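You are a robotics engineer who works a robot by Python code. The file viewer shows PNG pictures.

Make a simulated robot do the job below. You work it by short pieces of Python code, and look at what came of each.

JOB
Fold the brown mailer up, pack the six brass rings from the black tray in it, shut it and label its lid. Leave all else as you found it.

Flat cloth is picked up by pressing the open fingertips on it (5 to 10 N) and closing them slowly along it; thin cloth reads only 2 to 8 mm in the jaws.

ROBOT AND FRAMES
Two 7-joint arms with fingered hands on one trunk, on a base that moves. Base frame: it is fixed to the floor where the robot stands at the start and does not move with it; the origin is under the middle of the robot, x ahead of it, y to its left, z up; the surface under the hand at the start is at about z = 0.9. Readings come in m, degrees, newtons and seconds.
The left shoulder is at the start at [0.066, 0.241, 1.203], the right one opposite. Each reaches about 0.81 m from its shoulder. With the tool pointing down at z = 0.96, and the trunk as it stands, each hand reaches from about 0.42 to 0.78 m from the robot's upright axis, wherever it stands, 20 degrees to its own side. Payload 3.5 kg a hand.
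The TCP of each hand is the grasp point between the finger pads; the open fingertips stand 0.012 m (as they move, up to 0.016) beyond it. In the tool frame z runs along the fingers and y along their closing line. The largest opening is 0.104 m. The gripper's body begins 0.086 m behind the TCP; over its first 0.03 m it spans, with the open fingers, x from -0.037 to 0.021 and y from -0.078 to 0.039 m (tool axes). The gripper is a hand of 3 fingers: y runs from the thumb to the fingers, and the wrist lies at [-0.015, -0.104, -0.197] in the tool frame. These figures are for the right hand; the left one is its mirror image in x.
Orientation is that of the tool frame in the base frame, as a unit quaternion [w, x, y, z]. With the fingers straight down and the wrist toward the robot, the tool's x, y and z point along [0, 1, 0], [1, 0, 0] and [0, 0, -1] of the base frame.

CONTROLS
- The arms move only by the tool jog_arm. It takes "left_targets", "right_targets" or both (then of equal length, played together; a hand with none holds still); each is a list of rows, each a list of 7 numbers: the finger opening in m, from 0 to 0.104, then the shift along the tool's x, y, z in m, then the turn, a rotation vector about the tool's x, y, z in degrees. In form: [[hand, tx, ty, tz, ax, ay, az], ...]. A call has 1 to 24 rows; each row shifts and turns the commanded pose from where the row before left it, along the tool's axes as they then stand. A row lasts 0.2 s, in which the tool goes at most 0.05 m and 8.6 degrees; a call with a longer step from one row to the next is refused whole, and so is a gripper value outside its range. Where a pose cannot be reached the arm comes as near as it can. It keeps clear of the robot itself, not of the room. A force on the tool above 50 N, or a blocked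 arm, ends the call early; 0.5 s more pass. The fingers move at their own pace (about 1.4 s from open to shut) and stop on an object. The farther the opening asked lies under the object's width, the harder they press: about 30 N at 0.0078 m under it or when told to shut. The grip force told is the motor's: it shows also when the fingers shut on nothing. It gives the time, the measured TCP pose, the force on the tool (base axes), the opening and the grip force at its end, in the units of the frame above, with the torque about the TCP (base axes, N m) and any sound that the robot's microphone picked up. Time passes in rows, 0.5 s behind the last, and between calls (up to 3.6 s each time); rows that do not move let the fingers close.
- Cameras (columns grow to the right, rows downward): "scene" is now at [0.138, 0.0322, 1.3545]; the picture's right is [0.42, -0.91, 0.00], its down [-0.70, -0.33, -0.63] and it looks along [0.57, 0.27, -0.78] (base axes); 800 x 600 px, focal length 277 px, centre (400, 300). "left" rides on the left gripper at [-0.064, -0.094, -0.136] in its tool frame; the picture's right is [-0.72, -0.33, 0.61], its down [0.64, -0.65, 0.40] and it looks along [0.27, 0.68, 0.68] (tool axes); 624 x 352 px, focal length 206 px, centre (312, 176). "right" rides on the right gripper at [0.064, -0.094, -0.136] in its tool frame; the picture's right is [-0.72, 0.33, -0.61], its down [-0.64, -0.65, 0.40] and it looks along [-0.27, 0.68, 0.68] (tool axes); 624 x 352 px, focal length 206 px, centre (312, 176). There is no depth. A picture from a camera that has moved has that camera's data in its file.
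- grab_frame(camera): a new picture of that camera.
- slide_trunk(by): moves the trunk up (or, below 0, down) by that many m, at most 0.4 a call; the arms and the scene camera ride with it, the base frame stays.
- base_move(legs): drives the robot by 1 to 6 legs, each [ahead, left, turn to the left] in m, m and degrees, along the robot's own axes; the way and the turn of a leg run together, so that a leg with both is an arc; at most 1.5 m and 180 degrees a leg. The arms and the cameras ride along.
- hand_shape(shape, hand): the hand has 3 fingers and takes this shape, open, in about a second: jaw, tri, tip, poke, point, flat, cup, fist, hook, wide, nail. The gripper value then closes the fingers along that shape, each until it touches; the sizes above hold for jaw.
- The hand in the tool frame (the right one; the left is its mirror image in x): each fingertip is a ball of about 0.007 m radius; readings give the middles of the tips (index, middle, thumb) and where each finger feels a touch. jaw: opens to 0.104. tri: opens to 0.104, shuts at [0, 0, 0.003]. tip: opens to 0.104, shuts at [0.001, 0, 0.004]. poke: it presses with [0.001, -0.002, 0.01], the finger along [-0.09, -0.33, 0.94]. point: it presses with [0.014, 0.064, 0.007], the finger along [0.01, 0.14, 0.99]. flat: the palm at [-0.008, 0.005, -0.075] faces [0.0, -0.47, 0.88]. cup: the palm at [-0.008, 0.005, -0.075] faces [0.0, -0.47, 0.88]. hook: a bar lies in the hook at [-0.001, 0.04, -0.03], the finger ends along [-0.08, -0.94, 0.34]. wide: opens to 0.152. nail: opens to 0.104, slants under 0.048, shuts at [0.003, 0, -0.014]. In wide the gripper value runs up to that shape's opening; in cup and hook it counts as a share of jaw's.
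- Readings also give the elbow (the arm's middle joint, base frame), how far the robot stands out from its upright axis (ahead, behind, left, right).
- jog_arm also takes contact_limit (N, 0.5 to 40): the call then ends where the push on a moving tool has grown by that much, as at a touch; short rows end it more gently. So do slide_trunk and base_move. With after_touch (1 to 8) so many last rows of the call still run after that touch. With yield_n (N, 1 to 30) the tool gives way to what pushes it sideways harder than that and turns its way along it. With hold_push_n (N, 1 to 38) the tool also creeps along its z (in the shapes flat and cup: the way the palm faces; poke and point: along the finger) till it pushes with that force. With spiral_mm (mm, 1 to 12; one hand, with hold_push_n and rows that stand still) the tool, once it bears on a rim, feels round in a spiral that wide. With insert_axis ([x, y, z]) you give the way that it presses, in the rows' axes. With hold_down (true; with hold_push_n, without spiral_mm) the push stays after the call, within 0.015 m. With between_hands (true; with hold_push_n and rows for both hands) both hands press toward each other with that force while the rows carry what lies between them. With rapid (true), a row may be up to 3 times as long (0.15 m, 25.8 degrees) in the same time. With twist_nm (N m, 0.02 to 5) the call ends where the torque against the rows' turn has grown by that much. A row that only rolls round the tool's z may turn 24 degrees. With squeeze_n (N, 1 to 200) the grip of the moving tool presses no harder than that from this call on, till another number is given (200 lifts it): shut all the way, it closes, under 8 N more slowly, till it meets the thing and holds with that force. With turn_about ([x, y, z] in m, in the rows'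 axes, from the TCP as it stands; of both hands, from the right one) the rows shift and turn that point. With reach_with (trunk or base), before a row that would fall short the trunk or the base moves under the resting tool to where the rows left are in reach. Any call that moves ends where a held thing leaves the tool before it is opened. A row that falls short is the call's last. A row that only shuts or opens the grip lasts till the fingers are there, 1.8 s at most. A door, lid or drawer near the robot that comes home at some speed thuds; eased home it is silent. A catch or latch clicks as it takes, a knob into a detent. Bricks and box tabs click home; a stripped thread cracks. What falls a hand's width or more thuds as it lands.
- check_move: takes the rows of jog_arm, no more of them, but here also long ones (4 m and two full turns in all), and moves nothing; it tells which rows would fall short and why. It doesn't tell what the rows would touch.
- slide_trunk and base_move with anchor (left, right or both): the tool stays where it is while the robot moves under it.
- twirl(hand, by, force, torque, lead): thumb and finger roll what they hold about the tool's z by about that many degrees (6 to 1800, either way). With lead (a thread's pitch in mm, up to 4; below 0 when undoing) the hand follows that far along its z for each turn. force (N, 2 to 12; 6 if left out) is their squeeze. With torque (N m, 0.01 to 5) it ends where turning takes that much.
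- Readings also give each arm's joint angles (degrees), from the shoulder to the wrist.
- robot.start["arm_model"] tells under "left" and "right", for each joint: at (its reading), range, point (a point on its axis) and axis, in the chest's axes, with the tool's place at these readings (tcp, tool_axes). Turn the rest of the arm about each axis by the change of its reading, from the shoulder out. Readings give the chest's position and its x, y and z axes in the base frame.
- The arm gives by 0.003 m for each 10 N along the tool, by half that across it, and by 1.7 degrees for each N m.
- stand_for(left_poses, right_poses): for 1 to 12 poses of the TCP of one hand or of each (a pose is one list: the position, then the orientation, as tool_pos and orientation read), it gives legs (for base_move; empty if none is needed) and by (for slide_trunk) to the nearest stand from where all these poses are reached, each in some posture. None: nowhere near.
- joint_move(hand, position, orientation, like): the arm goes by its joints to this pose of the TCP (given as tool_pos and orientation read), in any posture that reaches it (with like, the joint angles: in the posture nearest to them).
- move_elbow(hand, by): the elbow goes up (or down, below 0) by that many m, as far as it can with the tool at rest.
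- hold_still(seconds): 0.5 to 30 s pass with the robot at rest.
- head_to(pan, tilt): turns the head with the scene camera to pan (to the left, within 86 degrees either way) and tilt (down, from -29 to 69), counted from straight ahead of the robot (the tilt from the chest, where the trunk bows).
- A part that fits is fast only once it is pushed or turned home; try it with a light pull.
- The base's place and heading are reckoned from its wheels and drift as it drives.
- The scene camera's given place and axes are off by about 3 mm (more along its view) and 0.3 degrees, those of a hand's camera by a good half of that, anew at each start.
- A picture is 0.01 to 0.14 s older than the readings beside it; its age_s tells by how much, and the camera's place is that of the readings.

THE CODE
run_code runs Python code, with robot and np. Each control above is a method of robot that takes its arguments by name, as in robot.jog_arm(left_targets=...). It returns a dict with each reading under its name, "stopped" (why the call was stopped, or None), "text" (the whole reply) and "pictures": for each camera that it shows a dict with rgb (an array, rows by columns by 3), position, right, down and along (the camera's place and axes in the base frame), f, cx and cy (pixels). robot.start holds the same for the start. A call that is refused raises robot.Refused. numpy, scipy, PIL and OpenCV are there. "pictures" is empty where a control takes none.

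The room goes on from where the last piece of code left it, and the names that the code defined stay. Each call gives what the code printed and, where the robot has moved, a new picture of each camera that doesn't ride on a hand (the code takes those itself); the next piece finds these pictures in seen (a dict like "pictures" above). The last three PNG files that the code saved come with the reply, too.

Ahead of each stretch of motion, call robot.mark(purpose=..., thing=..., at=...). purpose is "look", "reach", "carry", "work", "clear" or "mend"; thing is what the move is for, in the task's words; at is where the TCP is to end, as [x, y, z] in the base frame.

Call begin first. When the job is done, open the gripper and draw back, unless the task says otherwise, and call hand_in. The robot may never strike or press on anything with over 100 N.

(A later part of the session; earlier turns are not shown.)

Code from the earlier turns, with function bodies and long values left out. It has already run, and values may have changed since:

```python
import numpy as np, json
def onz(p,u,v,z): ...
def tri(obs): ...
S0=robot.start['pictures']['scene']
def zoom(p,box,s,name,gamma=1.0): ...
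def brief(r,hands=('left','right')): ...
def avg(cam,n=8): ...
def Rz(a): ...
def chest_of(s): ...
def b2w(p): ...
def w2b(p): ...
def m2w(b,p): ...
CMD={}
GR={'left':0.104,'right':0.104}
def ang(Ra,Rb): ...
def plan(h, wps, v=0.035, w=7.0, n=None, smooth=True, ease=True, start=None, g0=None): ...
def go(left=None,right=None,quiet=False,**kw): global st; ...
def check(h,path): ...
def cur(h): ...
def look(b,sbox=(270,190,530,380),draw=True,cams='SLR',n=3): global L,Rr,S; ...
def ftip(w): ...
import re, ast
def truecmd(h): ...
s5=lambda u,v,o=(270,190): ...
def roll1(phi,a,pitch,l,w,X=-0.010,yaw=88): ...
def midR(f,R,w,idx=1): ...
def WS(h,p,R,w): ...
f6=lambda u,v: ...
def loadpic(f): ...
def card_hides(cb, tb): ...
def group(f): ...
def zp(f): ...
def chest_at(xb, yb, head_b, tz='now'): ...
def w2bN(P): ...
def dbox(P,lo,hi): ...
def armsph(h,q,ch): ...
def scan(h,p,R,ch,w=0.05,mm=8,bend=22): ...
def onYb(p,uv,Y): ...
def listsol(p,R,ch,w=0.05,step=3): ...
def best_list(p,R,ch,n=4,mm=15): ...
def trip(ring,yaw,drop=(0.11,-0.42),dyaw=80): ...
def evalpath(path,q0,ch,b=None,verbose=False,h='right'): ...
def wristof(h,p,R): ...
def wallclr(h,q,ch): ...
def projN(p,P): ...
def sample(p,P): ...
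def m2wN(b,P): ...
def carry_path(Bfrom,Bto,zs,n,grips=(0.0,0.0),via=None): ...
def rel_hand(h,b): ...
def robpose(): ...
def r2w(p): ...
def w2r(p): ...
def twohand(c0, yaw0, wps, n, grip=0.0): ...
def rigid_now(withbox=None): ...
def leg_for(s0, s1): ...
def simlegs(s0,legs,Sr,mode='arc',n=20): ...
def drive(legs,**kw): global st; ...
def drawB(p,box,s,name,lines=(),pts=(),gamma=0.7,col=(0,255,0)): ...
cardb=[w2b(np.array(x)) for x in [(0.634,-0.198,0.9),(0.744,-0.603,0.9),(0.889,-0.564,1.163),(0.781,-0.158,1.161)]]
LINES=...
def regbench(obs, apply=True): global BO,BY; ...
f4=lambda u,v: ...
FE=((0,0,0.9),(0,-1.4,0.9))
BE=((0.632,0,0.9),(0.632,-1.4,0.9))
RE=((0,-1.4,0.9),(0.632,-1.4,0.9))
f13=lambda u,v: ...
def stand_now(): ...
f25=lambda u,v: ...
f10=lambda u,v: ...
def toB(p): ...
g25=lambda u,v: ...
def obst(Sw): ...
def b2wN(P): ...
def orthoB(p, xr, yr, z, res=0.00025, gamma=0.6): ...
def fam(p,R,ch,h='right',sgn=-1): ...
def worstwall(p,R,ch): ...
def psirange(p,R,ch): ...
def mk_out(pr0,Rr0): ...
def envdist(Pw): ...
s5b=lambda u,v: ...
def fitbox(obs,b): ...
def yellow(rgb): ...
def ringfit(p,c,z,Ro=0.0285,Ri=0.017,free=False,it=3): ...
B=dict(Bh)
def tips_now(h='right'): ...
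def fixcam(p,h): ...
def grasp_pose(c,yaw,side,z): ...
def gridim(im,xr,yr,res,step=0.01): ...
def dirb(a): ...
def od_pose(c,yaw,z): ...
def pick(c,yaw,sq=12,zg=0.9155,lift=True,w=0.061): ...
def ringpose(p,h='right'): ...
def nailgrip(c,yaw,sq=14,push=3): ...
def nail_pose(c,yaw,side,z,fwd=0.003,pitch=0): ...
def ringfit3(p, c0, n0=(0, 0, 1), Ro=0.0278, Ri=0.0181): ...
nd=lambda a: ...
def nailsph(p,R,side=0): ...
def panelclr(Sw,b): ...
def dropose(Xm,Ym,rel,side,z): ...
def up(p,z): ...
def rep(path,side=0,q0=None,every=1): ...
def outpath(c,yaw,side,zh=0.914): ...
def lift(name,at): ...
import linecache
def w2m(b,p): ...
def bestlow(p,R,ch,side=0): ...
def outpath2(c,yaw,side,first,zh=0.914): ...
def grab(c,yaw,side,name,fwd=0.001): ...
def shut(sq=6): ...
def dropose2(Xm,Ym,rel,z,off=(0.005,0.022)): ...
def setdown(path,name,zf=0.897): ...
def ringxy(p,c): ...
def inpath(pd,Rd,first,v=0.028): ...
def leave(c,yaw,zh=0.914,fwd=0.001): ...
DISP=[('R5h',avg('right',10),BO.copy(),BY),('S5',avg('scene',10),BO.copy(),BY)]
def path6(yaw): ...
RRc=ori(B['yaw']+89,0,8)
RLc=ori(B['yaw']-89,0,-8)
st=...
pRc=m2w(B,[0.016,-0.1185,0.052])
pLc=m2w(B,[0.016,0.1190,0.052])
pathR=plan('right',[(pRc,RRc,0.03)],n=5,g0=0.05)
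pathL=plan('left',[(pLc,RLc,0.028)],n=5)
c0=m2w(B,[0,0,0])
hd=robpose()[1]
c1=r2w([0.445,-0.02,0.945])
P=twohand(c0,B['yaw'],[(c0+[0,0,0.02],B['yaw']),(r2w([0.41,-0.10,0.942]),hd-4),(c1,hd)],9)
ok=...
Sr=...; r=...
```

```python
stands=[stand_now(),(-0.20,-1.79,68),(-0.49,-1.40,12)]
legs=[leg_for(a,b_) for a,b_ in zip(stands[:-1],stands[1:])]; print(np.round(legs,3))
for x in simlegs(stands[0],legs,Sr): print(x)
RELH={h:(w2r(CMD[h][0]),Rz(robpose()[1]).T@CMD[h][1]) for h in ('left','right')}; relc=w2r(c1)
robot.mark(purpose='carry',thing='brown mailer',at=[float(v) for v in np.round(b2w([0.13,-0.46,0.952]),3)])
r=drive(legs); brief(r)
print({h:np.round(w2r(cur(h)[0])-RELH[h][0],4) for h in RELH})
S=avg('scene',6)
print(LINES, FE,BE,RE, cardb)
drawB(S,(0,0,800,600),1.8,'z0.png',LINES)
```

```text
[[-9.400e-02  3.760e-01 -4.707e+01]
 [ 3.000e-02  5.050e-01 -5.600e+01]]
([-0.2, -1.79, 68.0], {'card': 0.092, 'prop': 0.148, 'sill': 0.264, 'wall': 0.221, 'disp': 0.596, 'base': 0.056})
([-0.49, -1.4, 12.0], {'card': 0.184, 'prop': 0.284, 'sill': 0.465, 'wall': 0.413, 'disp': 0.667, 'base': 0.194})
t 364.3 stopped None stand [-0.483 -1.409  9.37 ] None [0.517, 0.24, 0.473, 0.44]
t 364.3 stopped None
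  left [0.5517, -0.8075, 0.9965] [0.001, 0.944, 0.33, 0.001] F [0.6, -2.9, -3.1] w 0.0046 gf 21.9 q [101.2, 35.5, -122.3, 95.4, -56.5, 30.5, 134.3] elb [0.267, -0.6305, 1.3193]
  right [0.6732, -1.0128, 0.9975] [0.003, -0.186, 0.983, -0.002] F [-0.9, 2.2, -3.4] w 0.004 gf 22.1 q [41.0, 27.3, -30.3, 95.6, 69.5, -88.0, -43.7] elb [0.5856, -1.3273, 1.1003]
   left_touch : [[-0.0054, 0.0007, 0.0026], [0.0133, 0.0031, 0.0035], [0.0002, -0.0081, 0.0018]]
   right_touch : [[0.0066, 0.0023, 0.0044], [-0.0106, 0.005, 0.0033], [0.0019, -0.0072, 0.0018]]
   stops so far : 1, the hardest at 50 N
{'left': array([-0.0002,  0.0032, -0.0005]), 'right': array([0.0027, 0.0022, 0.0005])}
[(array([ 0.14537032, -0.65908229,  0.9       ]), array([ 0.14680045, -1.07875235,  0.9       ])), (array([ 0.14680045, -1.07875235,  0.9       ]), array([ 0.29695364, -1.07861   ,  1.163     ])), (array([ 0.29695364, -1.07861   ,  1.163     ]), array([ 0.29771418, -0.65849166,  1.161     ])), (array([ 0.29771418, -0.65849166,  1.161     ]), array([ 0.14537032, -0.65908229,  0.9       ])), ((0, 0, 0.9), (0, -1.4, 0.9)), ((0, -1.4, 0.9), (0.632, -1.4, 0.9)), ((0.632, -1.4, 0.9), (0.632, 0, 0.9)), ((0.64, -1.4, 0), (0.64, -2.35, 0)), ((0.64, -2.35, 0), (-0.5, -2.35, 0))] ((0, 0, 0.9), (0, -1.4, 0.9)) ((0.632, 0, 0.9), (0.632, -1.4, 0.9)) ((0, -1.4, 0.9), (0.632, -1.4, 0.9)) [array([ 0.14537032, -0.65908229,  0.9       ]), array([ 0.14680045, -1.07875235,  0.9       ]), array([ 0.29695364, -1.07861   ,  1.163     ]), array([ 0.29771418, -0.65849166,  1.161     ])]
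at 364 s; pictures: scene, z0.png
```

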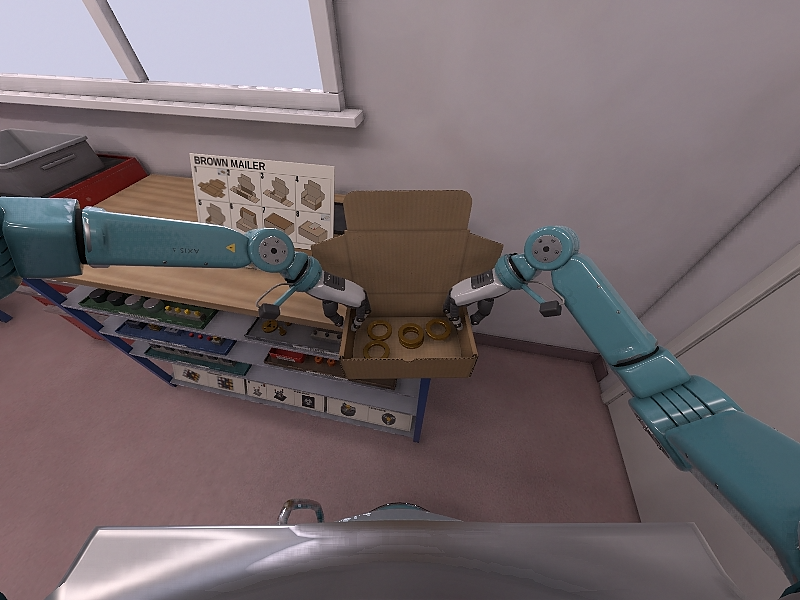

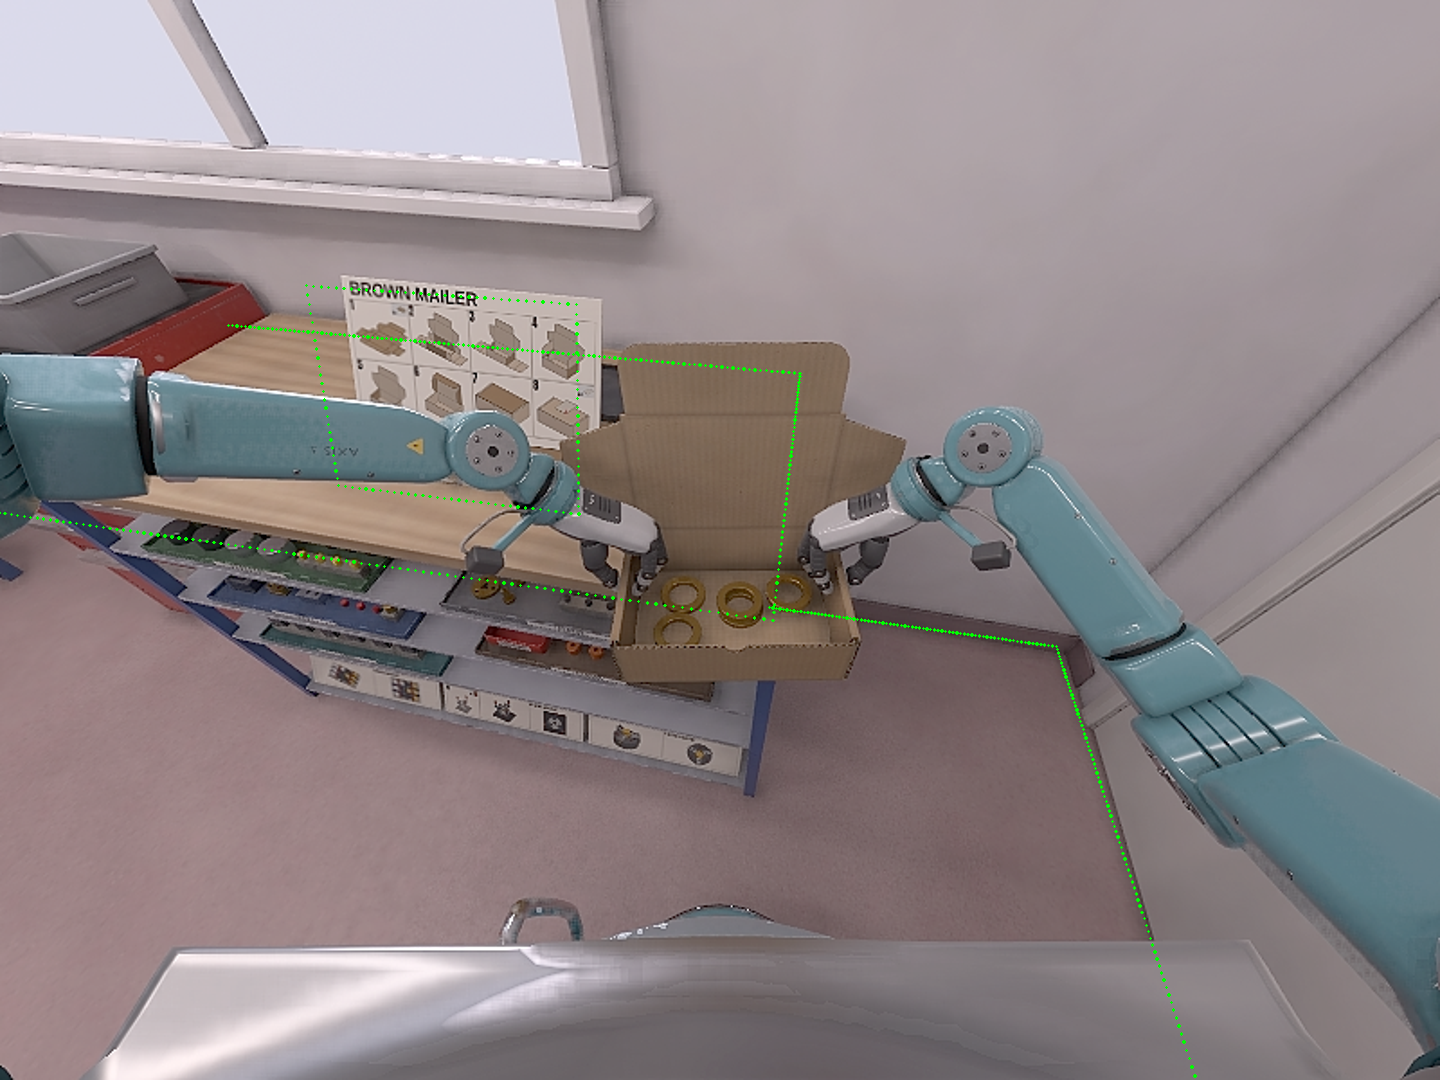

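```python
zoom(S,(20,130,380,350),4.4,'z0.png',0.7)
```

```text
at 364 s; pictures: z0.png
```

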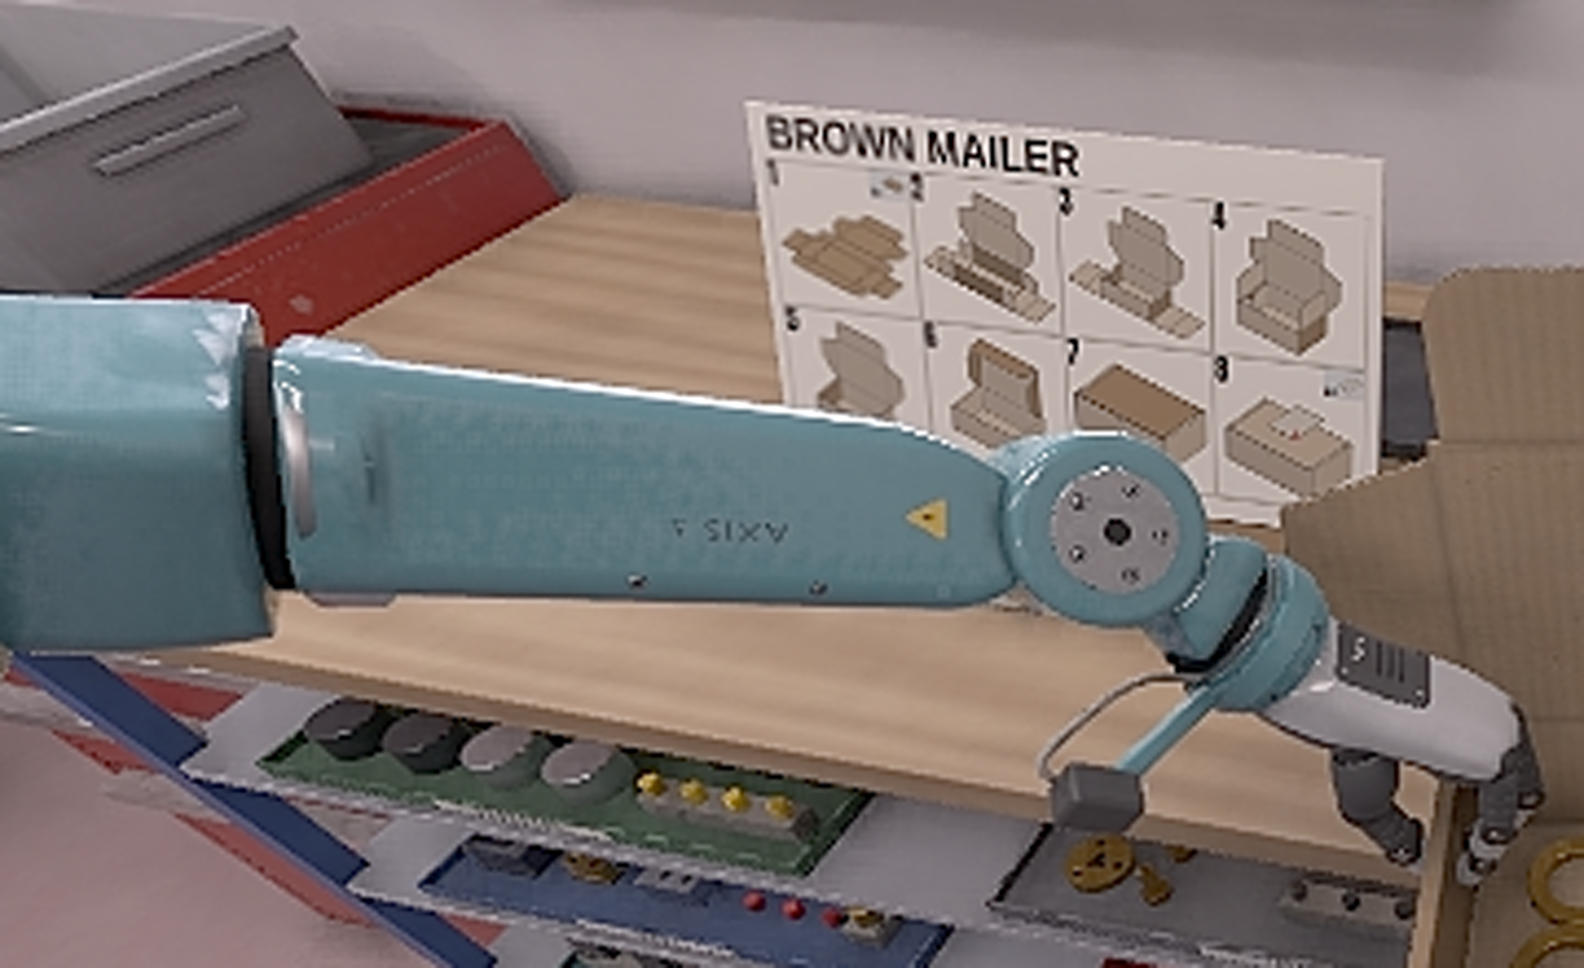

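```python
zz=lambda u,v:(20+u/4.4,130+v/4.4)
regbench([(S,zz(744,101),(0.293,-0.6585,1.168)),(S,zz(1384,159),(0.293,-1.0786,1.168)),(S,zz(573,196),(0.632,0,0.9)),(S,zz(300,661),FE),(S,zz(1000,768),FE),(S,zz(1330,826),FE),(S,zz(1400,283),BE)])
drawB(S,(20,130,380,350),4.4,'z0.png',LINES)
stands=[stand_now(),(-0.455,-0.33,0)]
legs=[leg_for(a,b_) for a,b_ in zip(stands[:-1],stands[1:])]; print(np.round(legs,3))
for x in simlegs(stands[0],legs,Sr): print(x)
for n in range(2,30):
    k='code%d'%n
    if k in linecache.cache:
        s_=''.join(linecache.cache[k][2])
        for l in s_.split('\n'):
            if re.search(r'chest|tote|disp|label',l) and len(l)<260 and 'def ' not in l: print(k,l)
```

```text
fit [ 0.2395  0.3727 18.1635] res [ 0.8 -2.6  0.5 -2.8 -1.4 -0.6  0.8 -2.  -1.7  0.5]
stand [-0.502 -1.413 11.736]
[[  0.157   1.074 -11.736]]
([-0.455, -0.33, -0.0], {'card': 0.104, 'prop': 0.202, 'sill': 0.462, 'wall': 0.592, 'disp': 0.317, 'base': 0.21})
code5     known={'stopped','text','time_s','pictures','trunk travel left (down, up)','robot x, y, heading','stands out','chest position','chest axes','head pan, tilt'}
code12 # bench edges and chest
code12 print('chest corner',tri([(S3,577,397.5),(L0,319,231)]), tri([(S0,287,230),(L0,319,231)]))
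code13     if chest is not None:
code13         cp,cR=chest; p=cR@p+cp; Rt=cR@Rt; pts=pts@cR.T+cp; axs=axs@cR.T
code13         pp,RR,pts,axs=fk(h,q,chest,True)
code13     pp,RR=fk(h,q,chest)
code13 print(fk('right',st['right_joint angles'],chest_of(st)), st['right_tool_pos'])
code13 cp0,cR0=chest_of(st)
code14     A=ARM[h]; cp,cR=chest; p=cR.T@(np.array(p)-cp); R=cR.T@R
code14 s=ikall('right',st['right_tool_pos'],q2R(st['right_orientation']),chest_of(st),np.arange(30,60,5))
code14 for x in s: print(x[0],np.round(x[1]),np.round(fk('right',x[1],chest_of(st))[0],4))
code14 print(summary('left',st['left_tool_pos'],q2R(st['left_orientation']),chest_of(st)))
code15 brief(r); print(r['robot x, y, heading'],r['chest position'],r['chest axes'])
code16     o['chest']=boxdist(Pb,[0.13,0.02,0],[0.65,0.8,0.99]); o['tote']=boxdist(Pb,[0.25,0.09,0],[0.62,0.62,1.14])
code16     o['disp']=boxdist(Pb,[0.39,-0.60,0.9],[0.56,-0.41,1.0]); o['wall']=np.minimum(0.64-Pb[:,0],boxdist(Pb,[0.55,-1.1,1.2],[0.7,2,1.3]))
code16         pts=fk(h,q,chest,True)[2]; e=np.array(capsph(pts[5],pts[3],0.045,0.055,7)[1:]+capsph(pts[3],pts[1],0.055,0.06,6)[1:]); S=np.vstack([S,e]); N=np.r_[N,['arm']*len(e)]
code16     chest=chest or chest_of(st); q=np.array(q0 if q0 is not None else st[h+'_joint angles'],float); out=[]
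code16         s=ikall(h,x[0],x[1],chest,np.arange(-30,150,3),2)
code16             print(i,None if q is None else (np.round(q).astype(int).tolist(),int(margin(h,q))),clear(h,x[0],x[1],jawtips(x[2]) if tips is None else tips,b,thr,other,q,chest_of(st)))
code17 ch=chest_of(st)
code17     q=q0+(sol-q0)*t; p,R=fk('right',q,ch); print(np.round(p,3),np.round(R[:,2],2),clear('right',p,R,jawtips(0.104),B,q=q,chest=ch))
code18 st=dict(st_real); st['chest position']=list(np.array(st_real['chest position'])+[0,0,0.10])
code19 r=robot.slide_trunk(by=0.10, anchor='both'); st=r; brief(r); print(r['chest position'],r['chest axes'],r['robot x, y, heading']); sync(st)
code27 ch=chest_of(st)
at 364 s; pictures: z0.png
```

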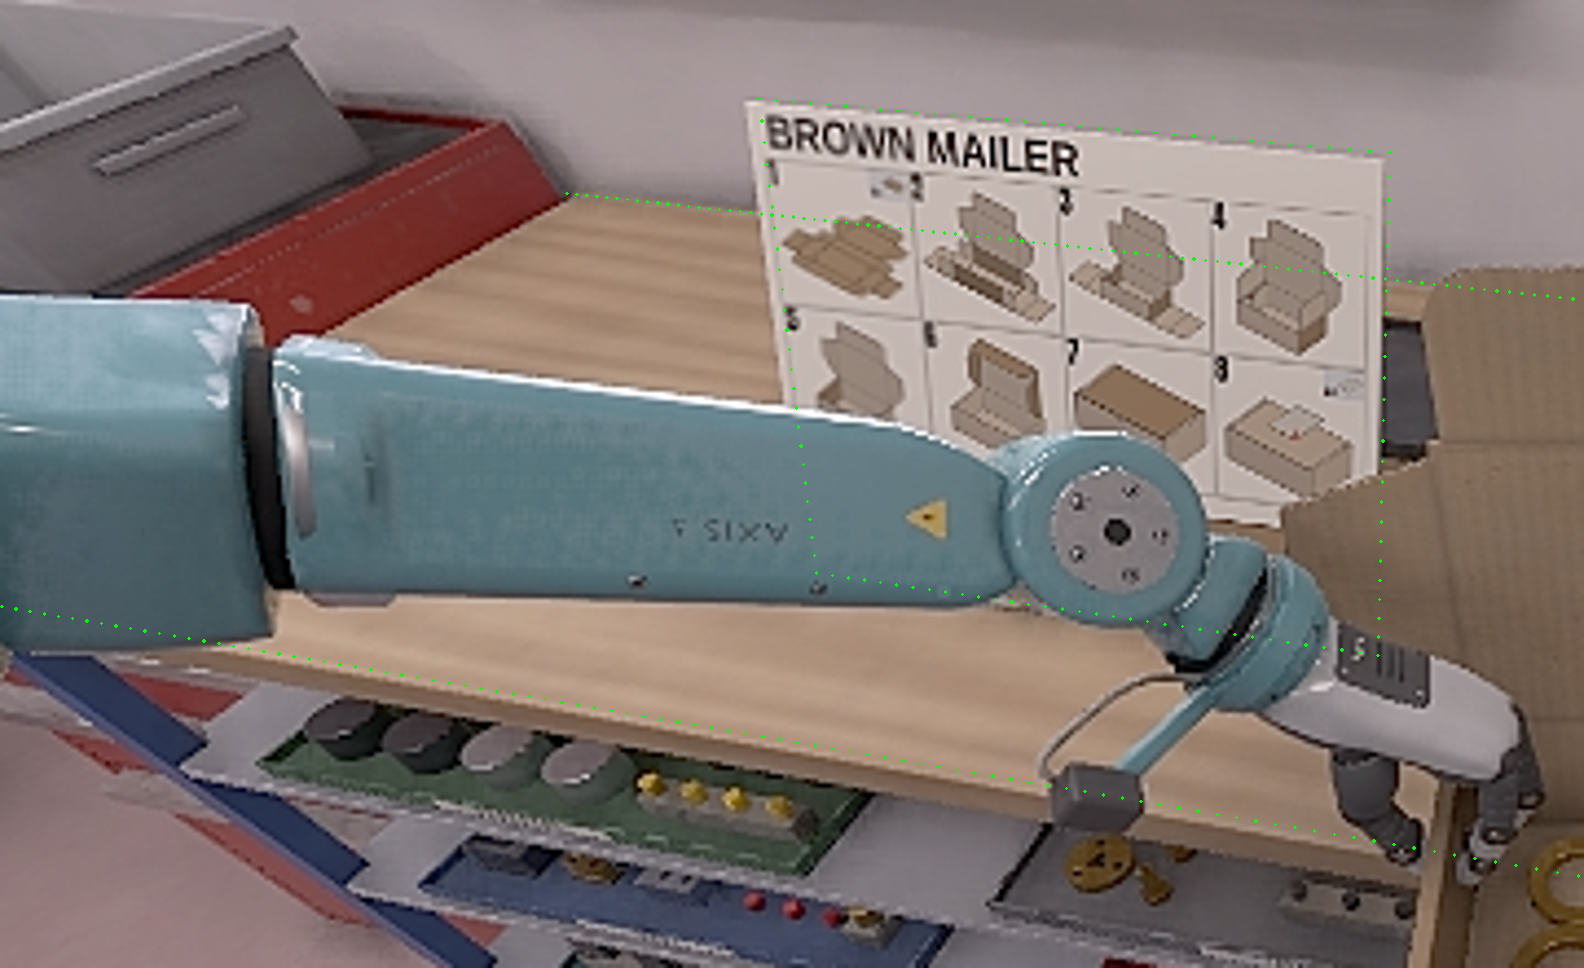

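```python
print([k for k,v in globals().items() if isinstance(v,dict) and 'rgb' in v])
zoom(DISP[0][1],(355,25,445,135),9,'z0.png',0.6)
zoom(DISP[1][1],(600,195,675,255),14,'z1.png',0.7)
zoom(S0,(0,0,800,600),1.6,'z2.png',0.8)
```

```text
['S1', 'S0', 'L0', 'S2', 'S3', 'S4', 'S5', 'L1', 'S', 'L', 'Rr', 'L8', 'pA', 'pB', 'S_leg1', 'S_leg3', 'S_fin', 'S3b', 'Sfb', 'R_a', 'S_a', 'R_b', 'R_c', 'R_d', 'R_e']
at 364 s; pictures: z0.png, z1.png, z2.png
```

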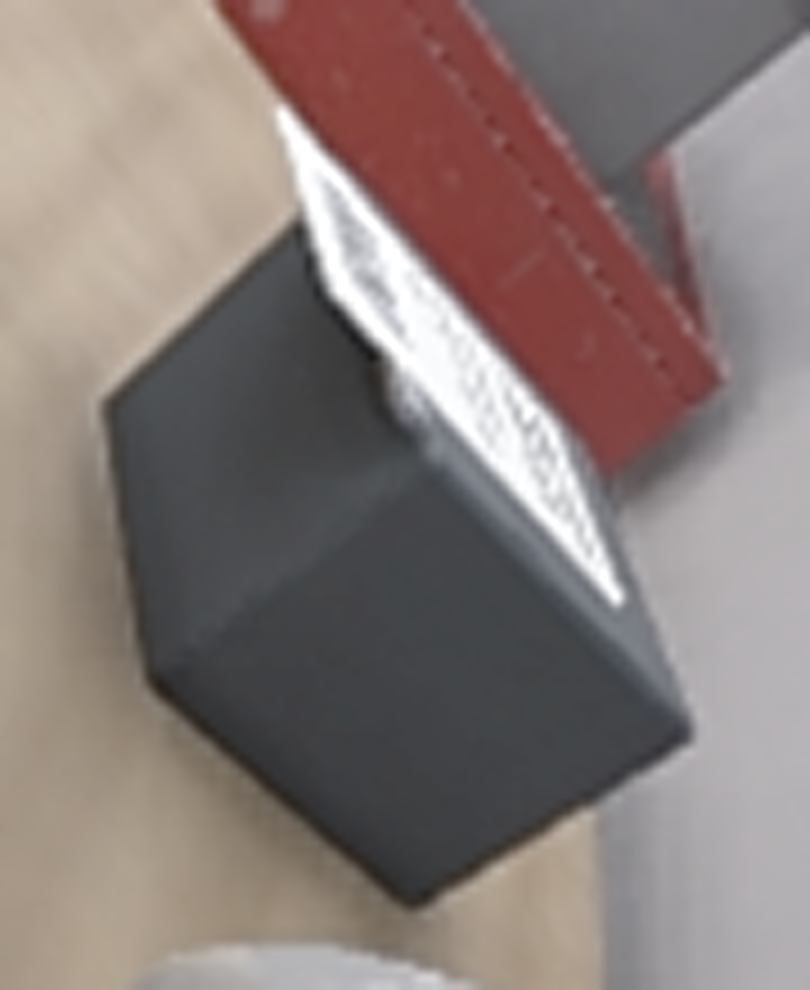

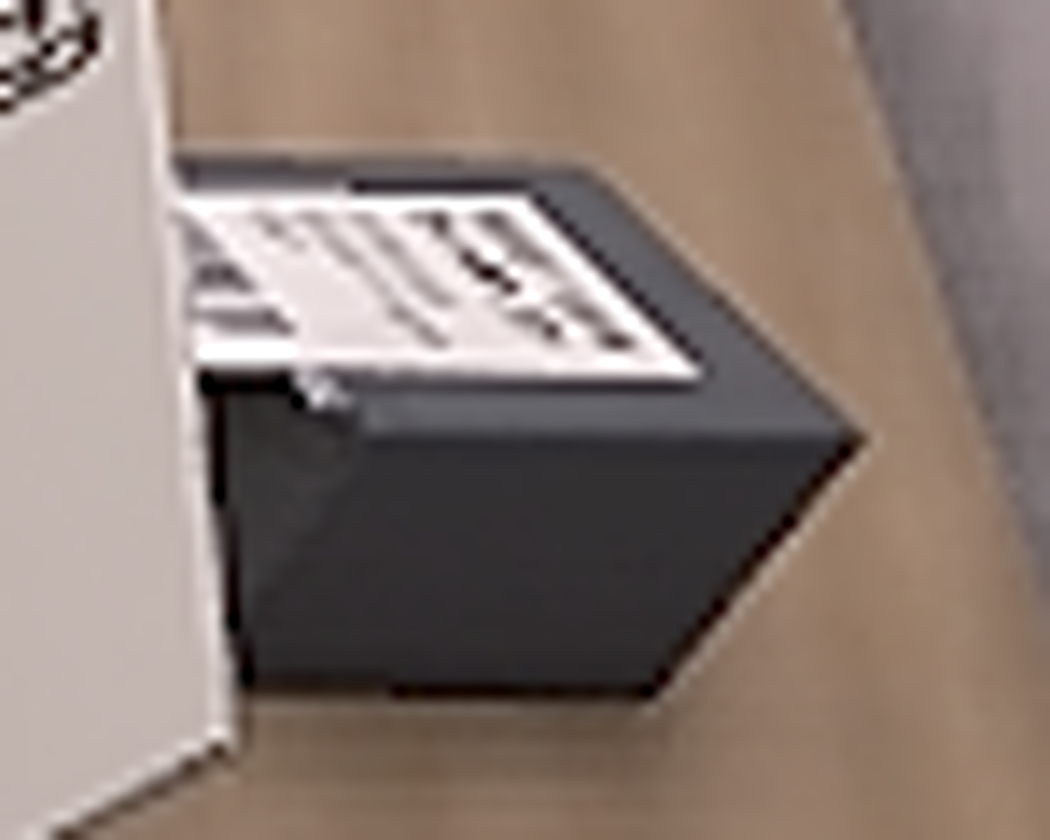

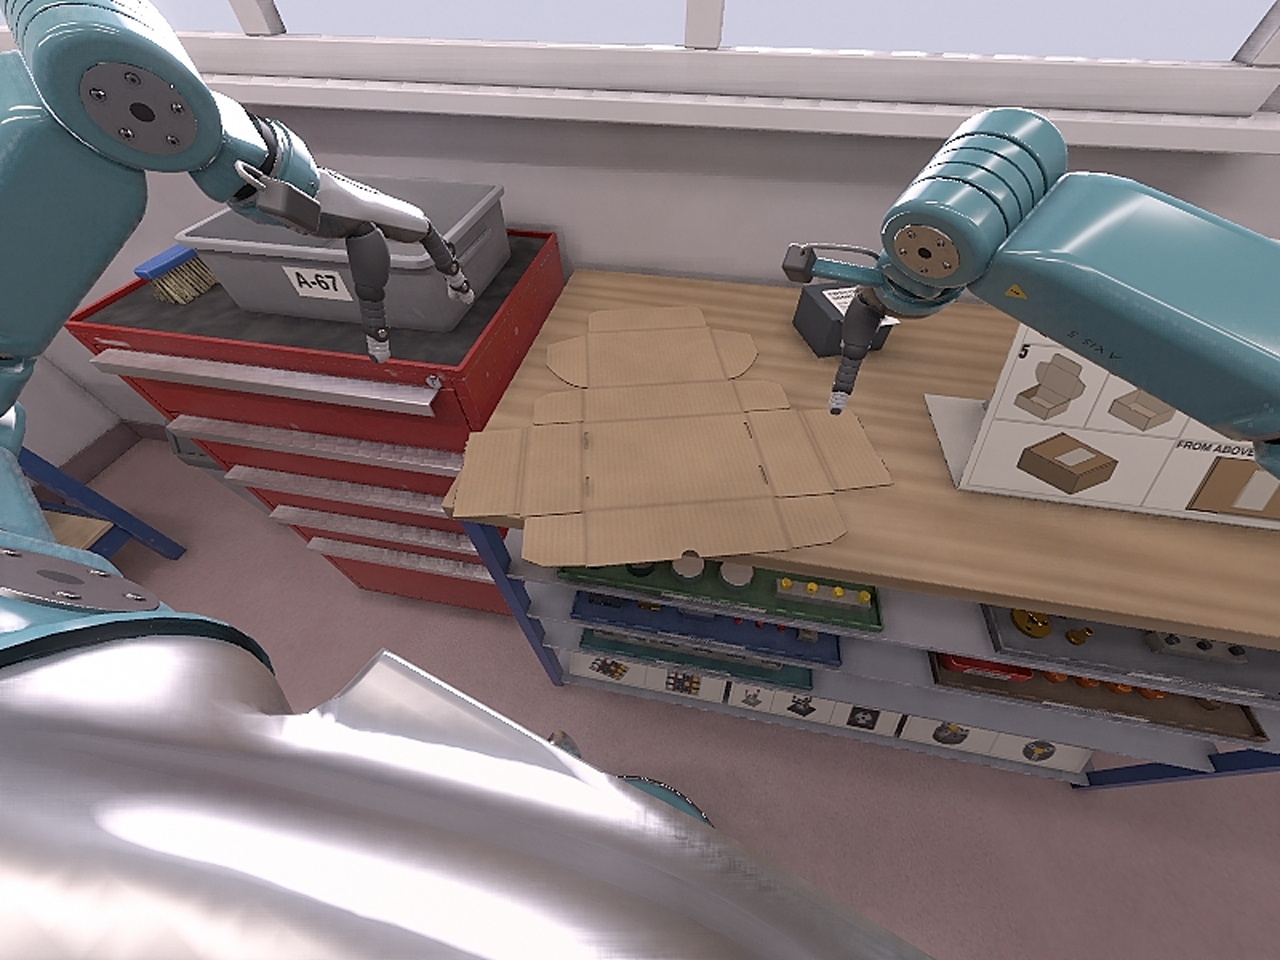

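```python
pR,pS=DISP[0][1],DISP[1][1]; BO_e,BY_e=DISP[0][2],DISP[0][3]
toBe=lambda p:np.round(Rz(BY_e).T@(np.array(p)-BO_e),4)
a=lambda u,v:(355+u/9,25+v/9); b_=lambda u,v:(600+u/14,195+v/14)
for nm,ua,ub in [('top right back',(694,735),(866,436)),('top right front',(425,462),(365,432)),('bot right back',(415,908),(655,696)),('bot right front',(152,682),(243,690)),('label back right',(625,607),(702,378))]:
    t=tri([(pR,*a(*ua)),(pS,*b_(*ub))]); print(nm,toBe(t[0]),t[1:])
for nm,ua in [('bot right back',(415,908)),('bot right front',(152,682)),('bot left front',(105,402))]:
    print(nm,toBe(onz(pR,*a(*ua),0.9)))
for z in (0.975,0.98,0.985):
    print(z,[toBe(onz(pR,*a(*u),z))[:2].tolist() for u in [(278,100),(330,292),(625,607)]],[toBe(onz(pS,*b_(*u),z))[:2].tolist() for u in [(702,378),(528,196),(866,436),(590,168),(365,432)]])
```

```text
top right back [ 0.5466 -0.5549  0.9675] ([array([-1.1, -1.5]), array([1.5, 0.4])],)
top right front [ 0.4482 -0.5878  0.9627] ([array([-1.6, -0.9]), array([ 1.4, -0. ])],)
bot right back [ 0.55   -0.5463  0.8916] ([array([-1. , -1.2]), array([1.4, 0.4])],)
bot right front [ 0.4534 -0.589   0.893 ] ([array([1. , 0.3]), array([-0.8,  0.1])],)
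label back right [ 0.5136 -0.5477  0.9702] ([array([-1.1, -1.1]), array([1.3, 0.2])],)
bot right back [ 0.5435 -0.573   0.9   ]
bot right front [ 0.4467 -0.6123  0.9   ]
bot left front [ 0.4028 -0.5072  0.9   ]
0.975 [[0.378, -0.5447], [0.407, -0.6222], [0.5082, -0.5748]] [[0.5062, -0.5581], [0.4785, -0.4851], [0.5362, -0.5696], [0.4933, -0.464], [0.436, -0.6144]]
0.98 [[0.3766, -0.578], [0.4036, -0.6503], [0.4981, -0.6061]] [[0.5022, -0.5687], [0.4748, -0.4964], [0.5318, -0.5801], [0.4894, -0.4756], [0.4327, -0.6244]]
0.985 [[0.3751, -0.6113], [0.4002, -0.6785], [0.488, -0.6374]] [[0.4982, -0.5793], [0.471, -0.5078], [0.5274, -0.5906], [0.4855, -0.4872], [0.4294, -0.6345]]
at 364 s; pictures: none, as the robot has not moved
```

```python
stands=[stand_now(),(-0.44,-0.30,0)]
legs=[leg_for(a,b_) for a,b_ in zip(stands[:-1],stands[1:])]; print(np.round(legs,3))
for x in simlegs(stands[0],legs,Sr): print(x)
robot.mark(purpose='carry',thing='brown mailer',at=[float(v) for v in np.round(b2w([0.14,-0.42,0.952]),3)])
r=drive(legs); brief(r)
print({h:np.round(w2r(cur(h)[0])-RELH[h][0],4) for h in RELH})
S=avg('scene',6)
drawB(S,(100,100,800,450),2.2,'z0.png',LINES)
```

```text
[[  0.175   1.102 -11.736]]
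([-0.44, -0.3, -0.0], {'card': 0.094, 'prop': 0.192, 'sill': 0.447, 'wall': 0.577, 'disp': 0.302, 'base': 0.195})
t 369.8 stopped None stand [-0.454 -0.312  1.536] None [0.518, 0.24, 0.473, 0.439]
t 369.8 stopped None
  left [0.3061, 0.184, 0.9949] [0.001, 0.969, 0.246, -0.001] F [0.3, -1.0, -2.8] w 0.0049 gf 22.2 q [101.2, 35.5, -122.4, 95.4, -56.6, 30.4, 134.5] elb [0.0537, 0.4065, 1.328]
  right [0.3874, -0.0362, 0.9969] [0.001, -0.097, 0.995, -0.004] F [0.3, 1.6, -2.9] w 0.0032 gf 22.0 q [41.1, 27.2, -30.4, 95.5, 69.5, -88.0, -43.7] elb [0.2417, -0.3318, 1.1012]
   left_touch : [[-0.0073, 0.0005, 0.0033], [0.0112, 0.0025, 0.0053], [-0.0013, -0.0091, 0.0012]]
   right_touch : [[0.0053, 0.0016, 0.004], [-0.0106, 0.0048, 0.0047], [0.0028, -0.0069, 0.0029]]
   stops so far : 1, the hardest at 50 N
{'left': array([-0.0001,  0.0005, -0.0021]), 'right': array([ 0.0022,  0.0033, -0.0001])}
at 370 s; pictures: scene, z0.png
```

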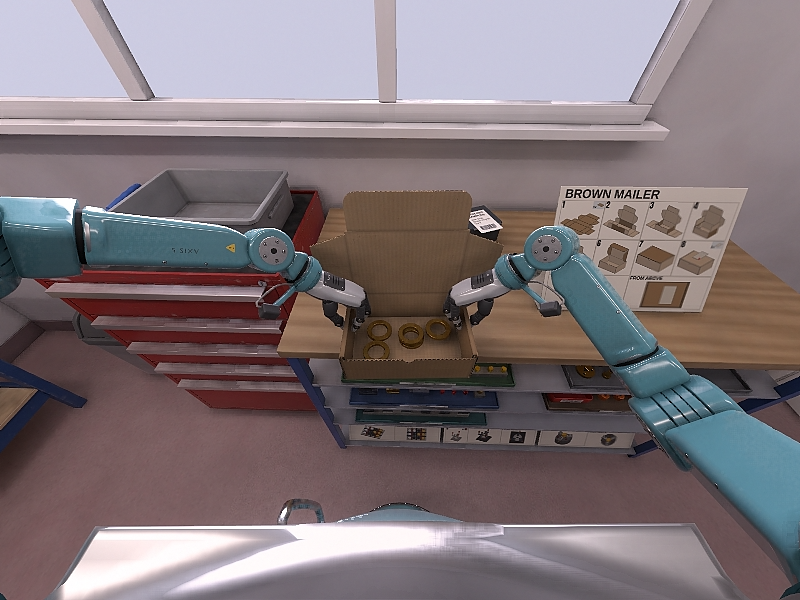

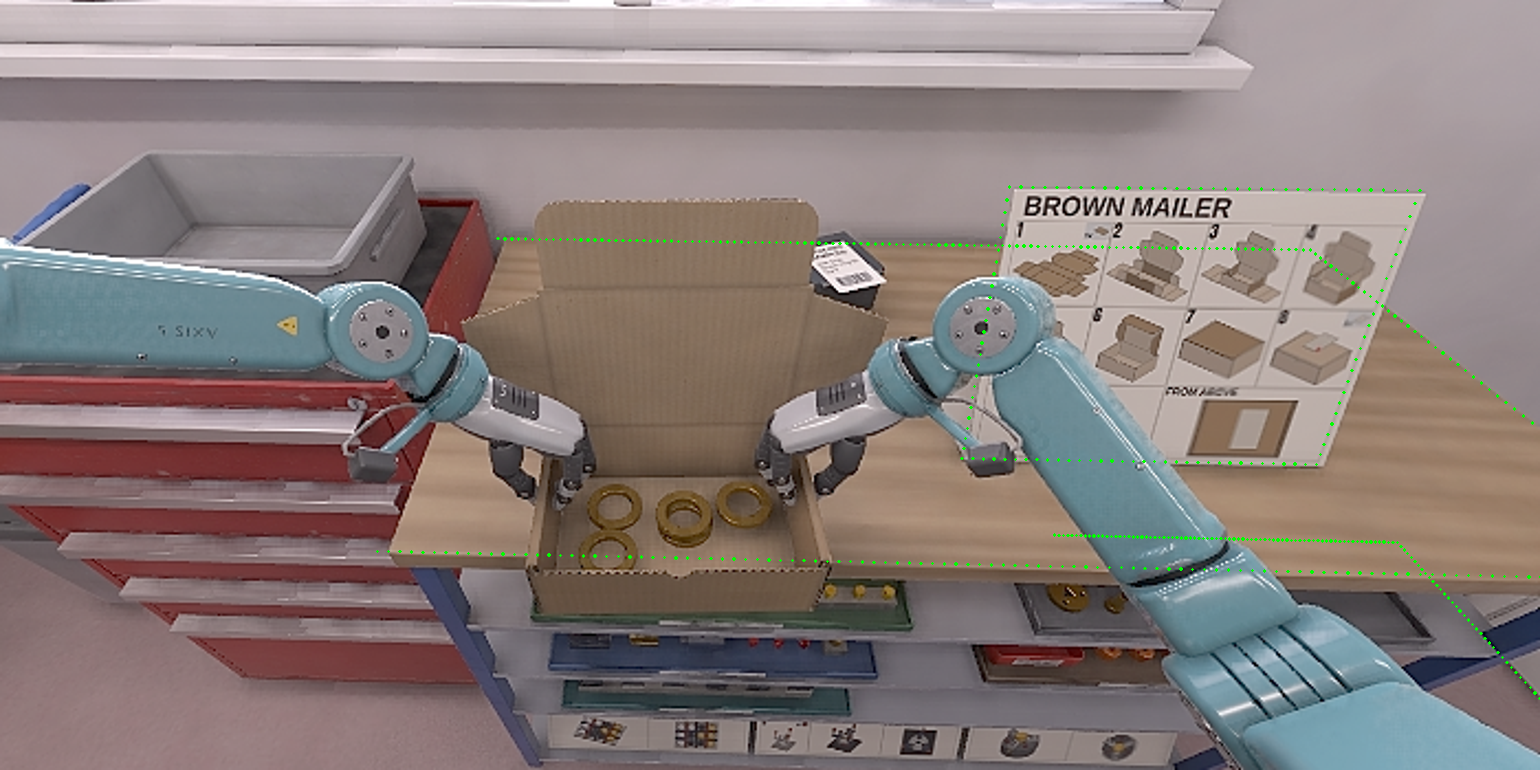

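```python
zz=lambda u,v:(100+u/2.2,100+v/2.2)
regbench([(S,zz(1014,189),(0.293,-0.6585,1.168)),(S,zz(1425,193),(0.293,-1.0786,1.168)),(S,zz(1322,466),(0.1468,-1.0788,0.9)),(S,zz(388,550),(0,0,0.9)),(S,zz(497,238),(0.632,0,0.9)),(S,zz(1000,565),FE),(S,zz(1450,574),FE),(S,zz(950,244),BE)])
truecmd('left'); truecmd('right')
o,hd=robpose()
for h in ('left','right'):
    print(h,np.round(w2r(CMD[h][0])-RELH[h][0],4),round(ang(CMD[h][1],Rz(hd)@RELH[h][1]),2))
c0=r2w(relc); cT=r2w([0.567,0.0,0.9]); print(np.round(w2b(cT),3))
P=twohand(c0,hd,[(r2w([0.545,-0.004,0.932]),hd),(cT+[0,0,0.012],hd),(cT,hd)],8)
ok=True
for h in P:
    w_,mm,qq=evalpath(P[h],st[h+'_joint angles'],chest_of(st),h=h); print(h,w_,mm,np.round(qq[-1])); ok&=w_[0]>0.04 and mm>5
    check(h,P[h])
if ok:
    robot.mark(purpose='carry',thing='brown mailer',at=[float(v) for v in np.round(P['right'][-1][0],3)])
    r=go(left=P['left'],right=P['right'])
    B.pop('z',None); B.update(x=cT[0],y=cT[1],yaw=hd)
    look(B,sbox=(280,160,560,370))
```

```text
fit [ 0.2404  0.3691 18.23  ] res [ 1.3 -3.   2.4 -2.7 -1.3 -1.  -3.3  0.7  1.2  0.4  0.2 -0.1 -0.3]
stand [-0.454 -0.308  1.47 ]
left [-0.0004  0.0001 -0.0003] 0.27
right [0.0016 0.0021 0.0008] 0.64
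[ 0.113 -0.293  0.9  ]
left (0.307, 'disp') 26 [  85.   18. -112.   44.  -37.   52.  103.]
check left every row is in reach
left fingertips at the last pose, as now bent (base frame): [[0.41, 0.236, 0.949], [0.426, 0.242, 0.948], [0.408, 0.255, 0.95]]
right (0.139, 'card') 27 [ 62.  11. -38.  42.  71. -77. -69.]
check right every row is in reach
right fingertips at the last pose, as now bent (base frame): [[0.488, 0.027, 0.949], [0.503, 0.034, 0.949], [0.496, 0.012, 0.952]]
t 371.8 stopped None
  left [0.4143, 0.2433, 0.9514] [0.001, 0.97, 0.244, 0.001] F [-0.2, 0.3, 0.5] w 0.0049 gf 21.9 q [83.2, 18.0, -106.5, 42.3, -43.2, 54.0, 103.9] elb [0.1128, 0.3342, 1.2425]
  right [0.4944, 0.0225, 0.9525] [0.003, -0.096, 0.995, -0.002] F [0.2, 0.4, -0.7] w 0.0032 gf 22.3 q [61.1, 9.5, -34.3, 42.2, 67.4, -78.2, -69.9] elb [0.2898, -0.2212, 1.1612]
   left_touch : [[-0.0065, -0.0004, 0.0025], [0.011, 0.0035, 0.003], [-0.0009, -0.0083, 0.0025]]
   right_touch : [[0.006, 0.0018, 0.0037], [-0.0113, 0.0047, 0.0035], [0.0007, -0.0067, 0.0024]]
   left joints allow a turn about the tool's z of : [10.0, -40.0]
   right joints allow a turn about the tool's z of : [160.0, -10.0]
   stops so far : 1, the hardest at 50 N
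   err mm left [ 0.2 -0.1 -0.3] 0.3
   err mm right [-1.   0.1 -0.3] 0.3
at 372 s; pictures: scene, o0.png, o1.png, o2.png
```

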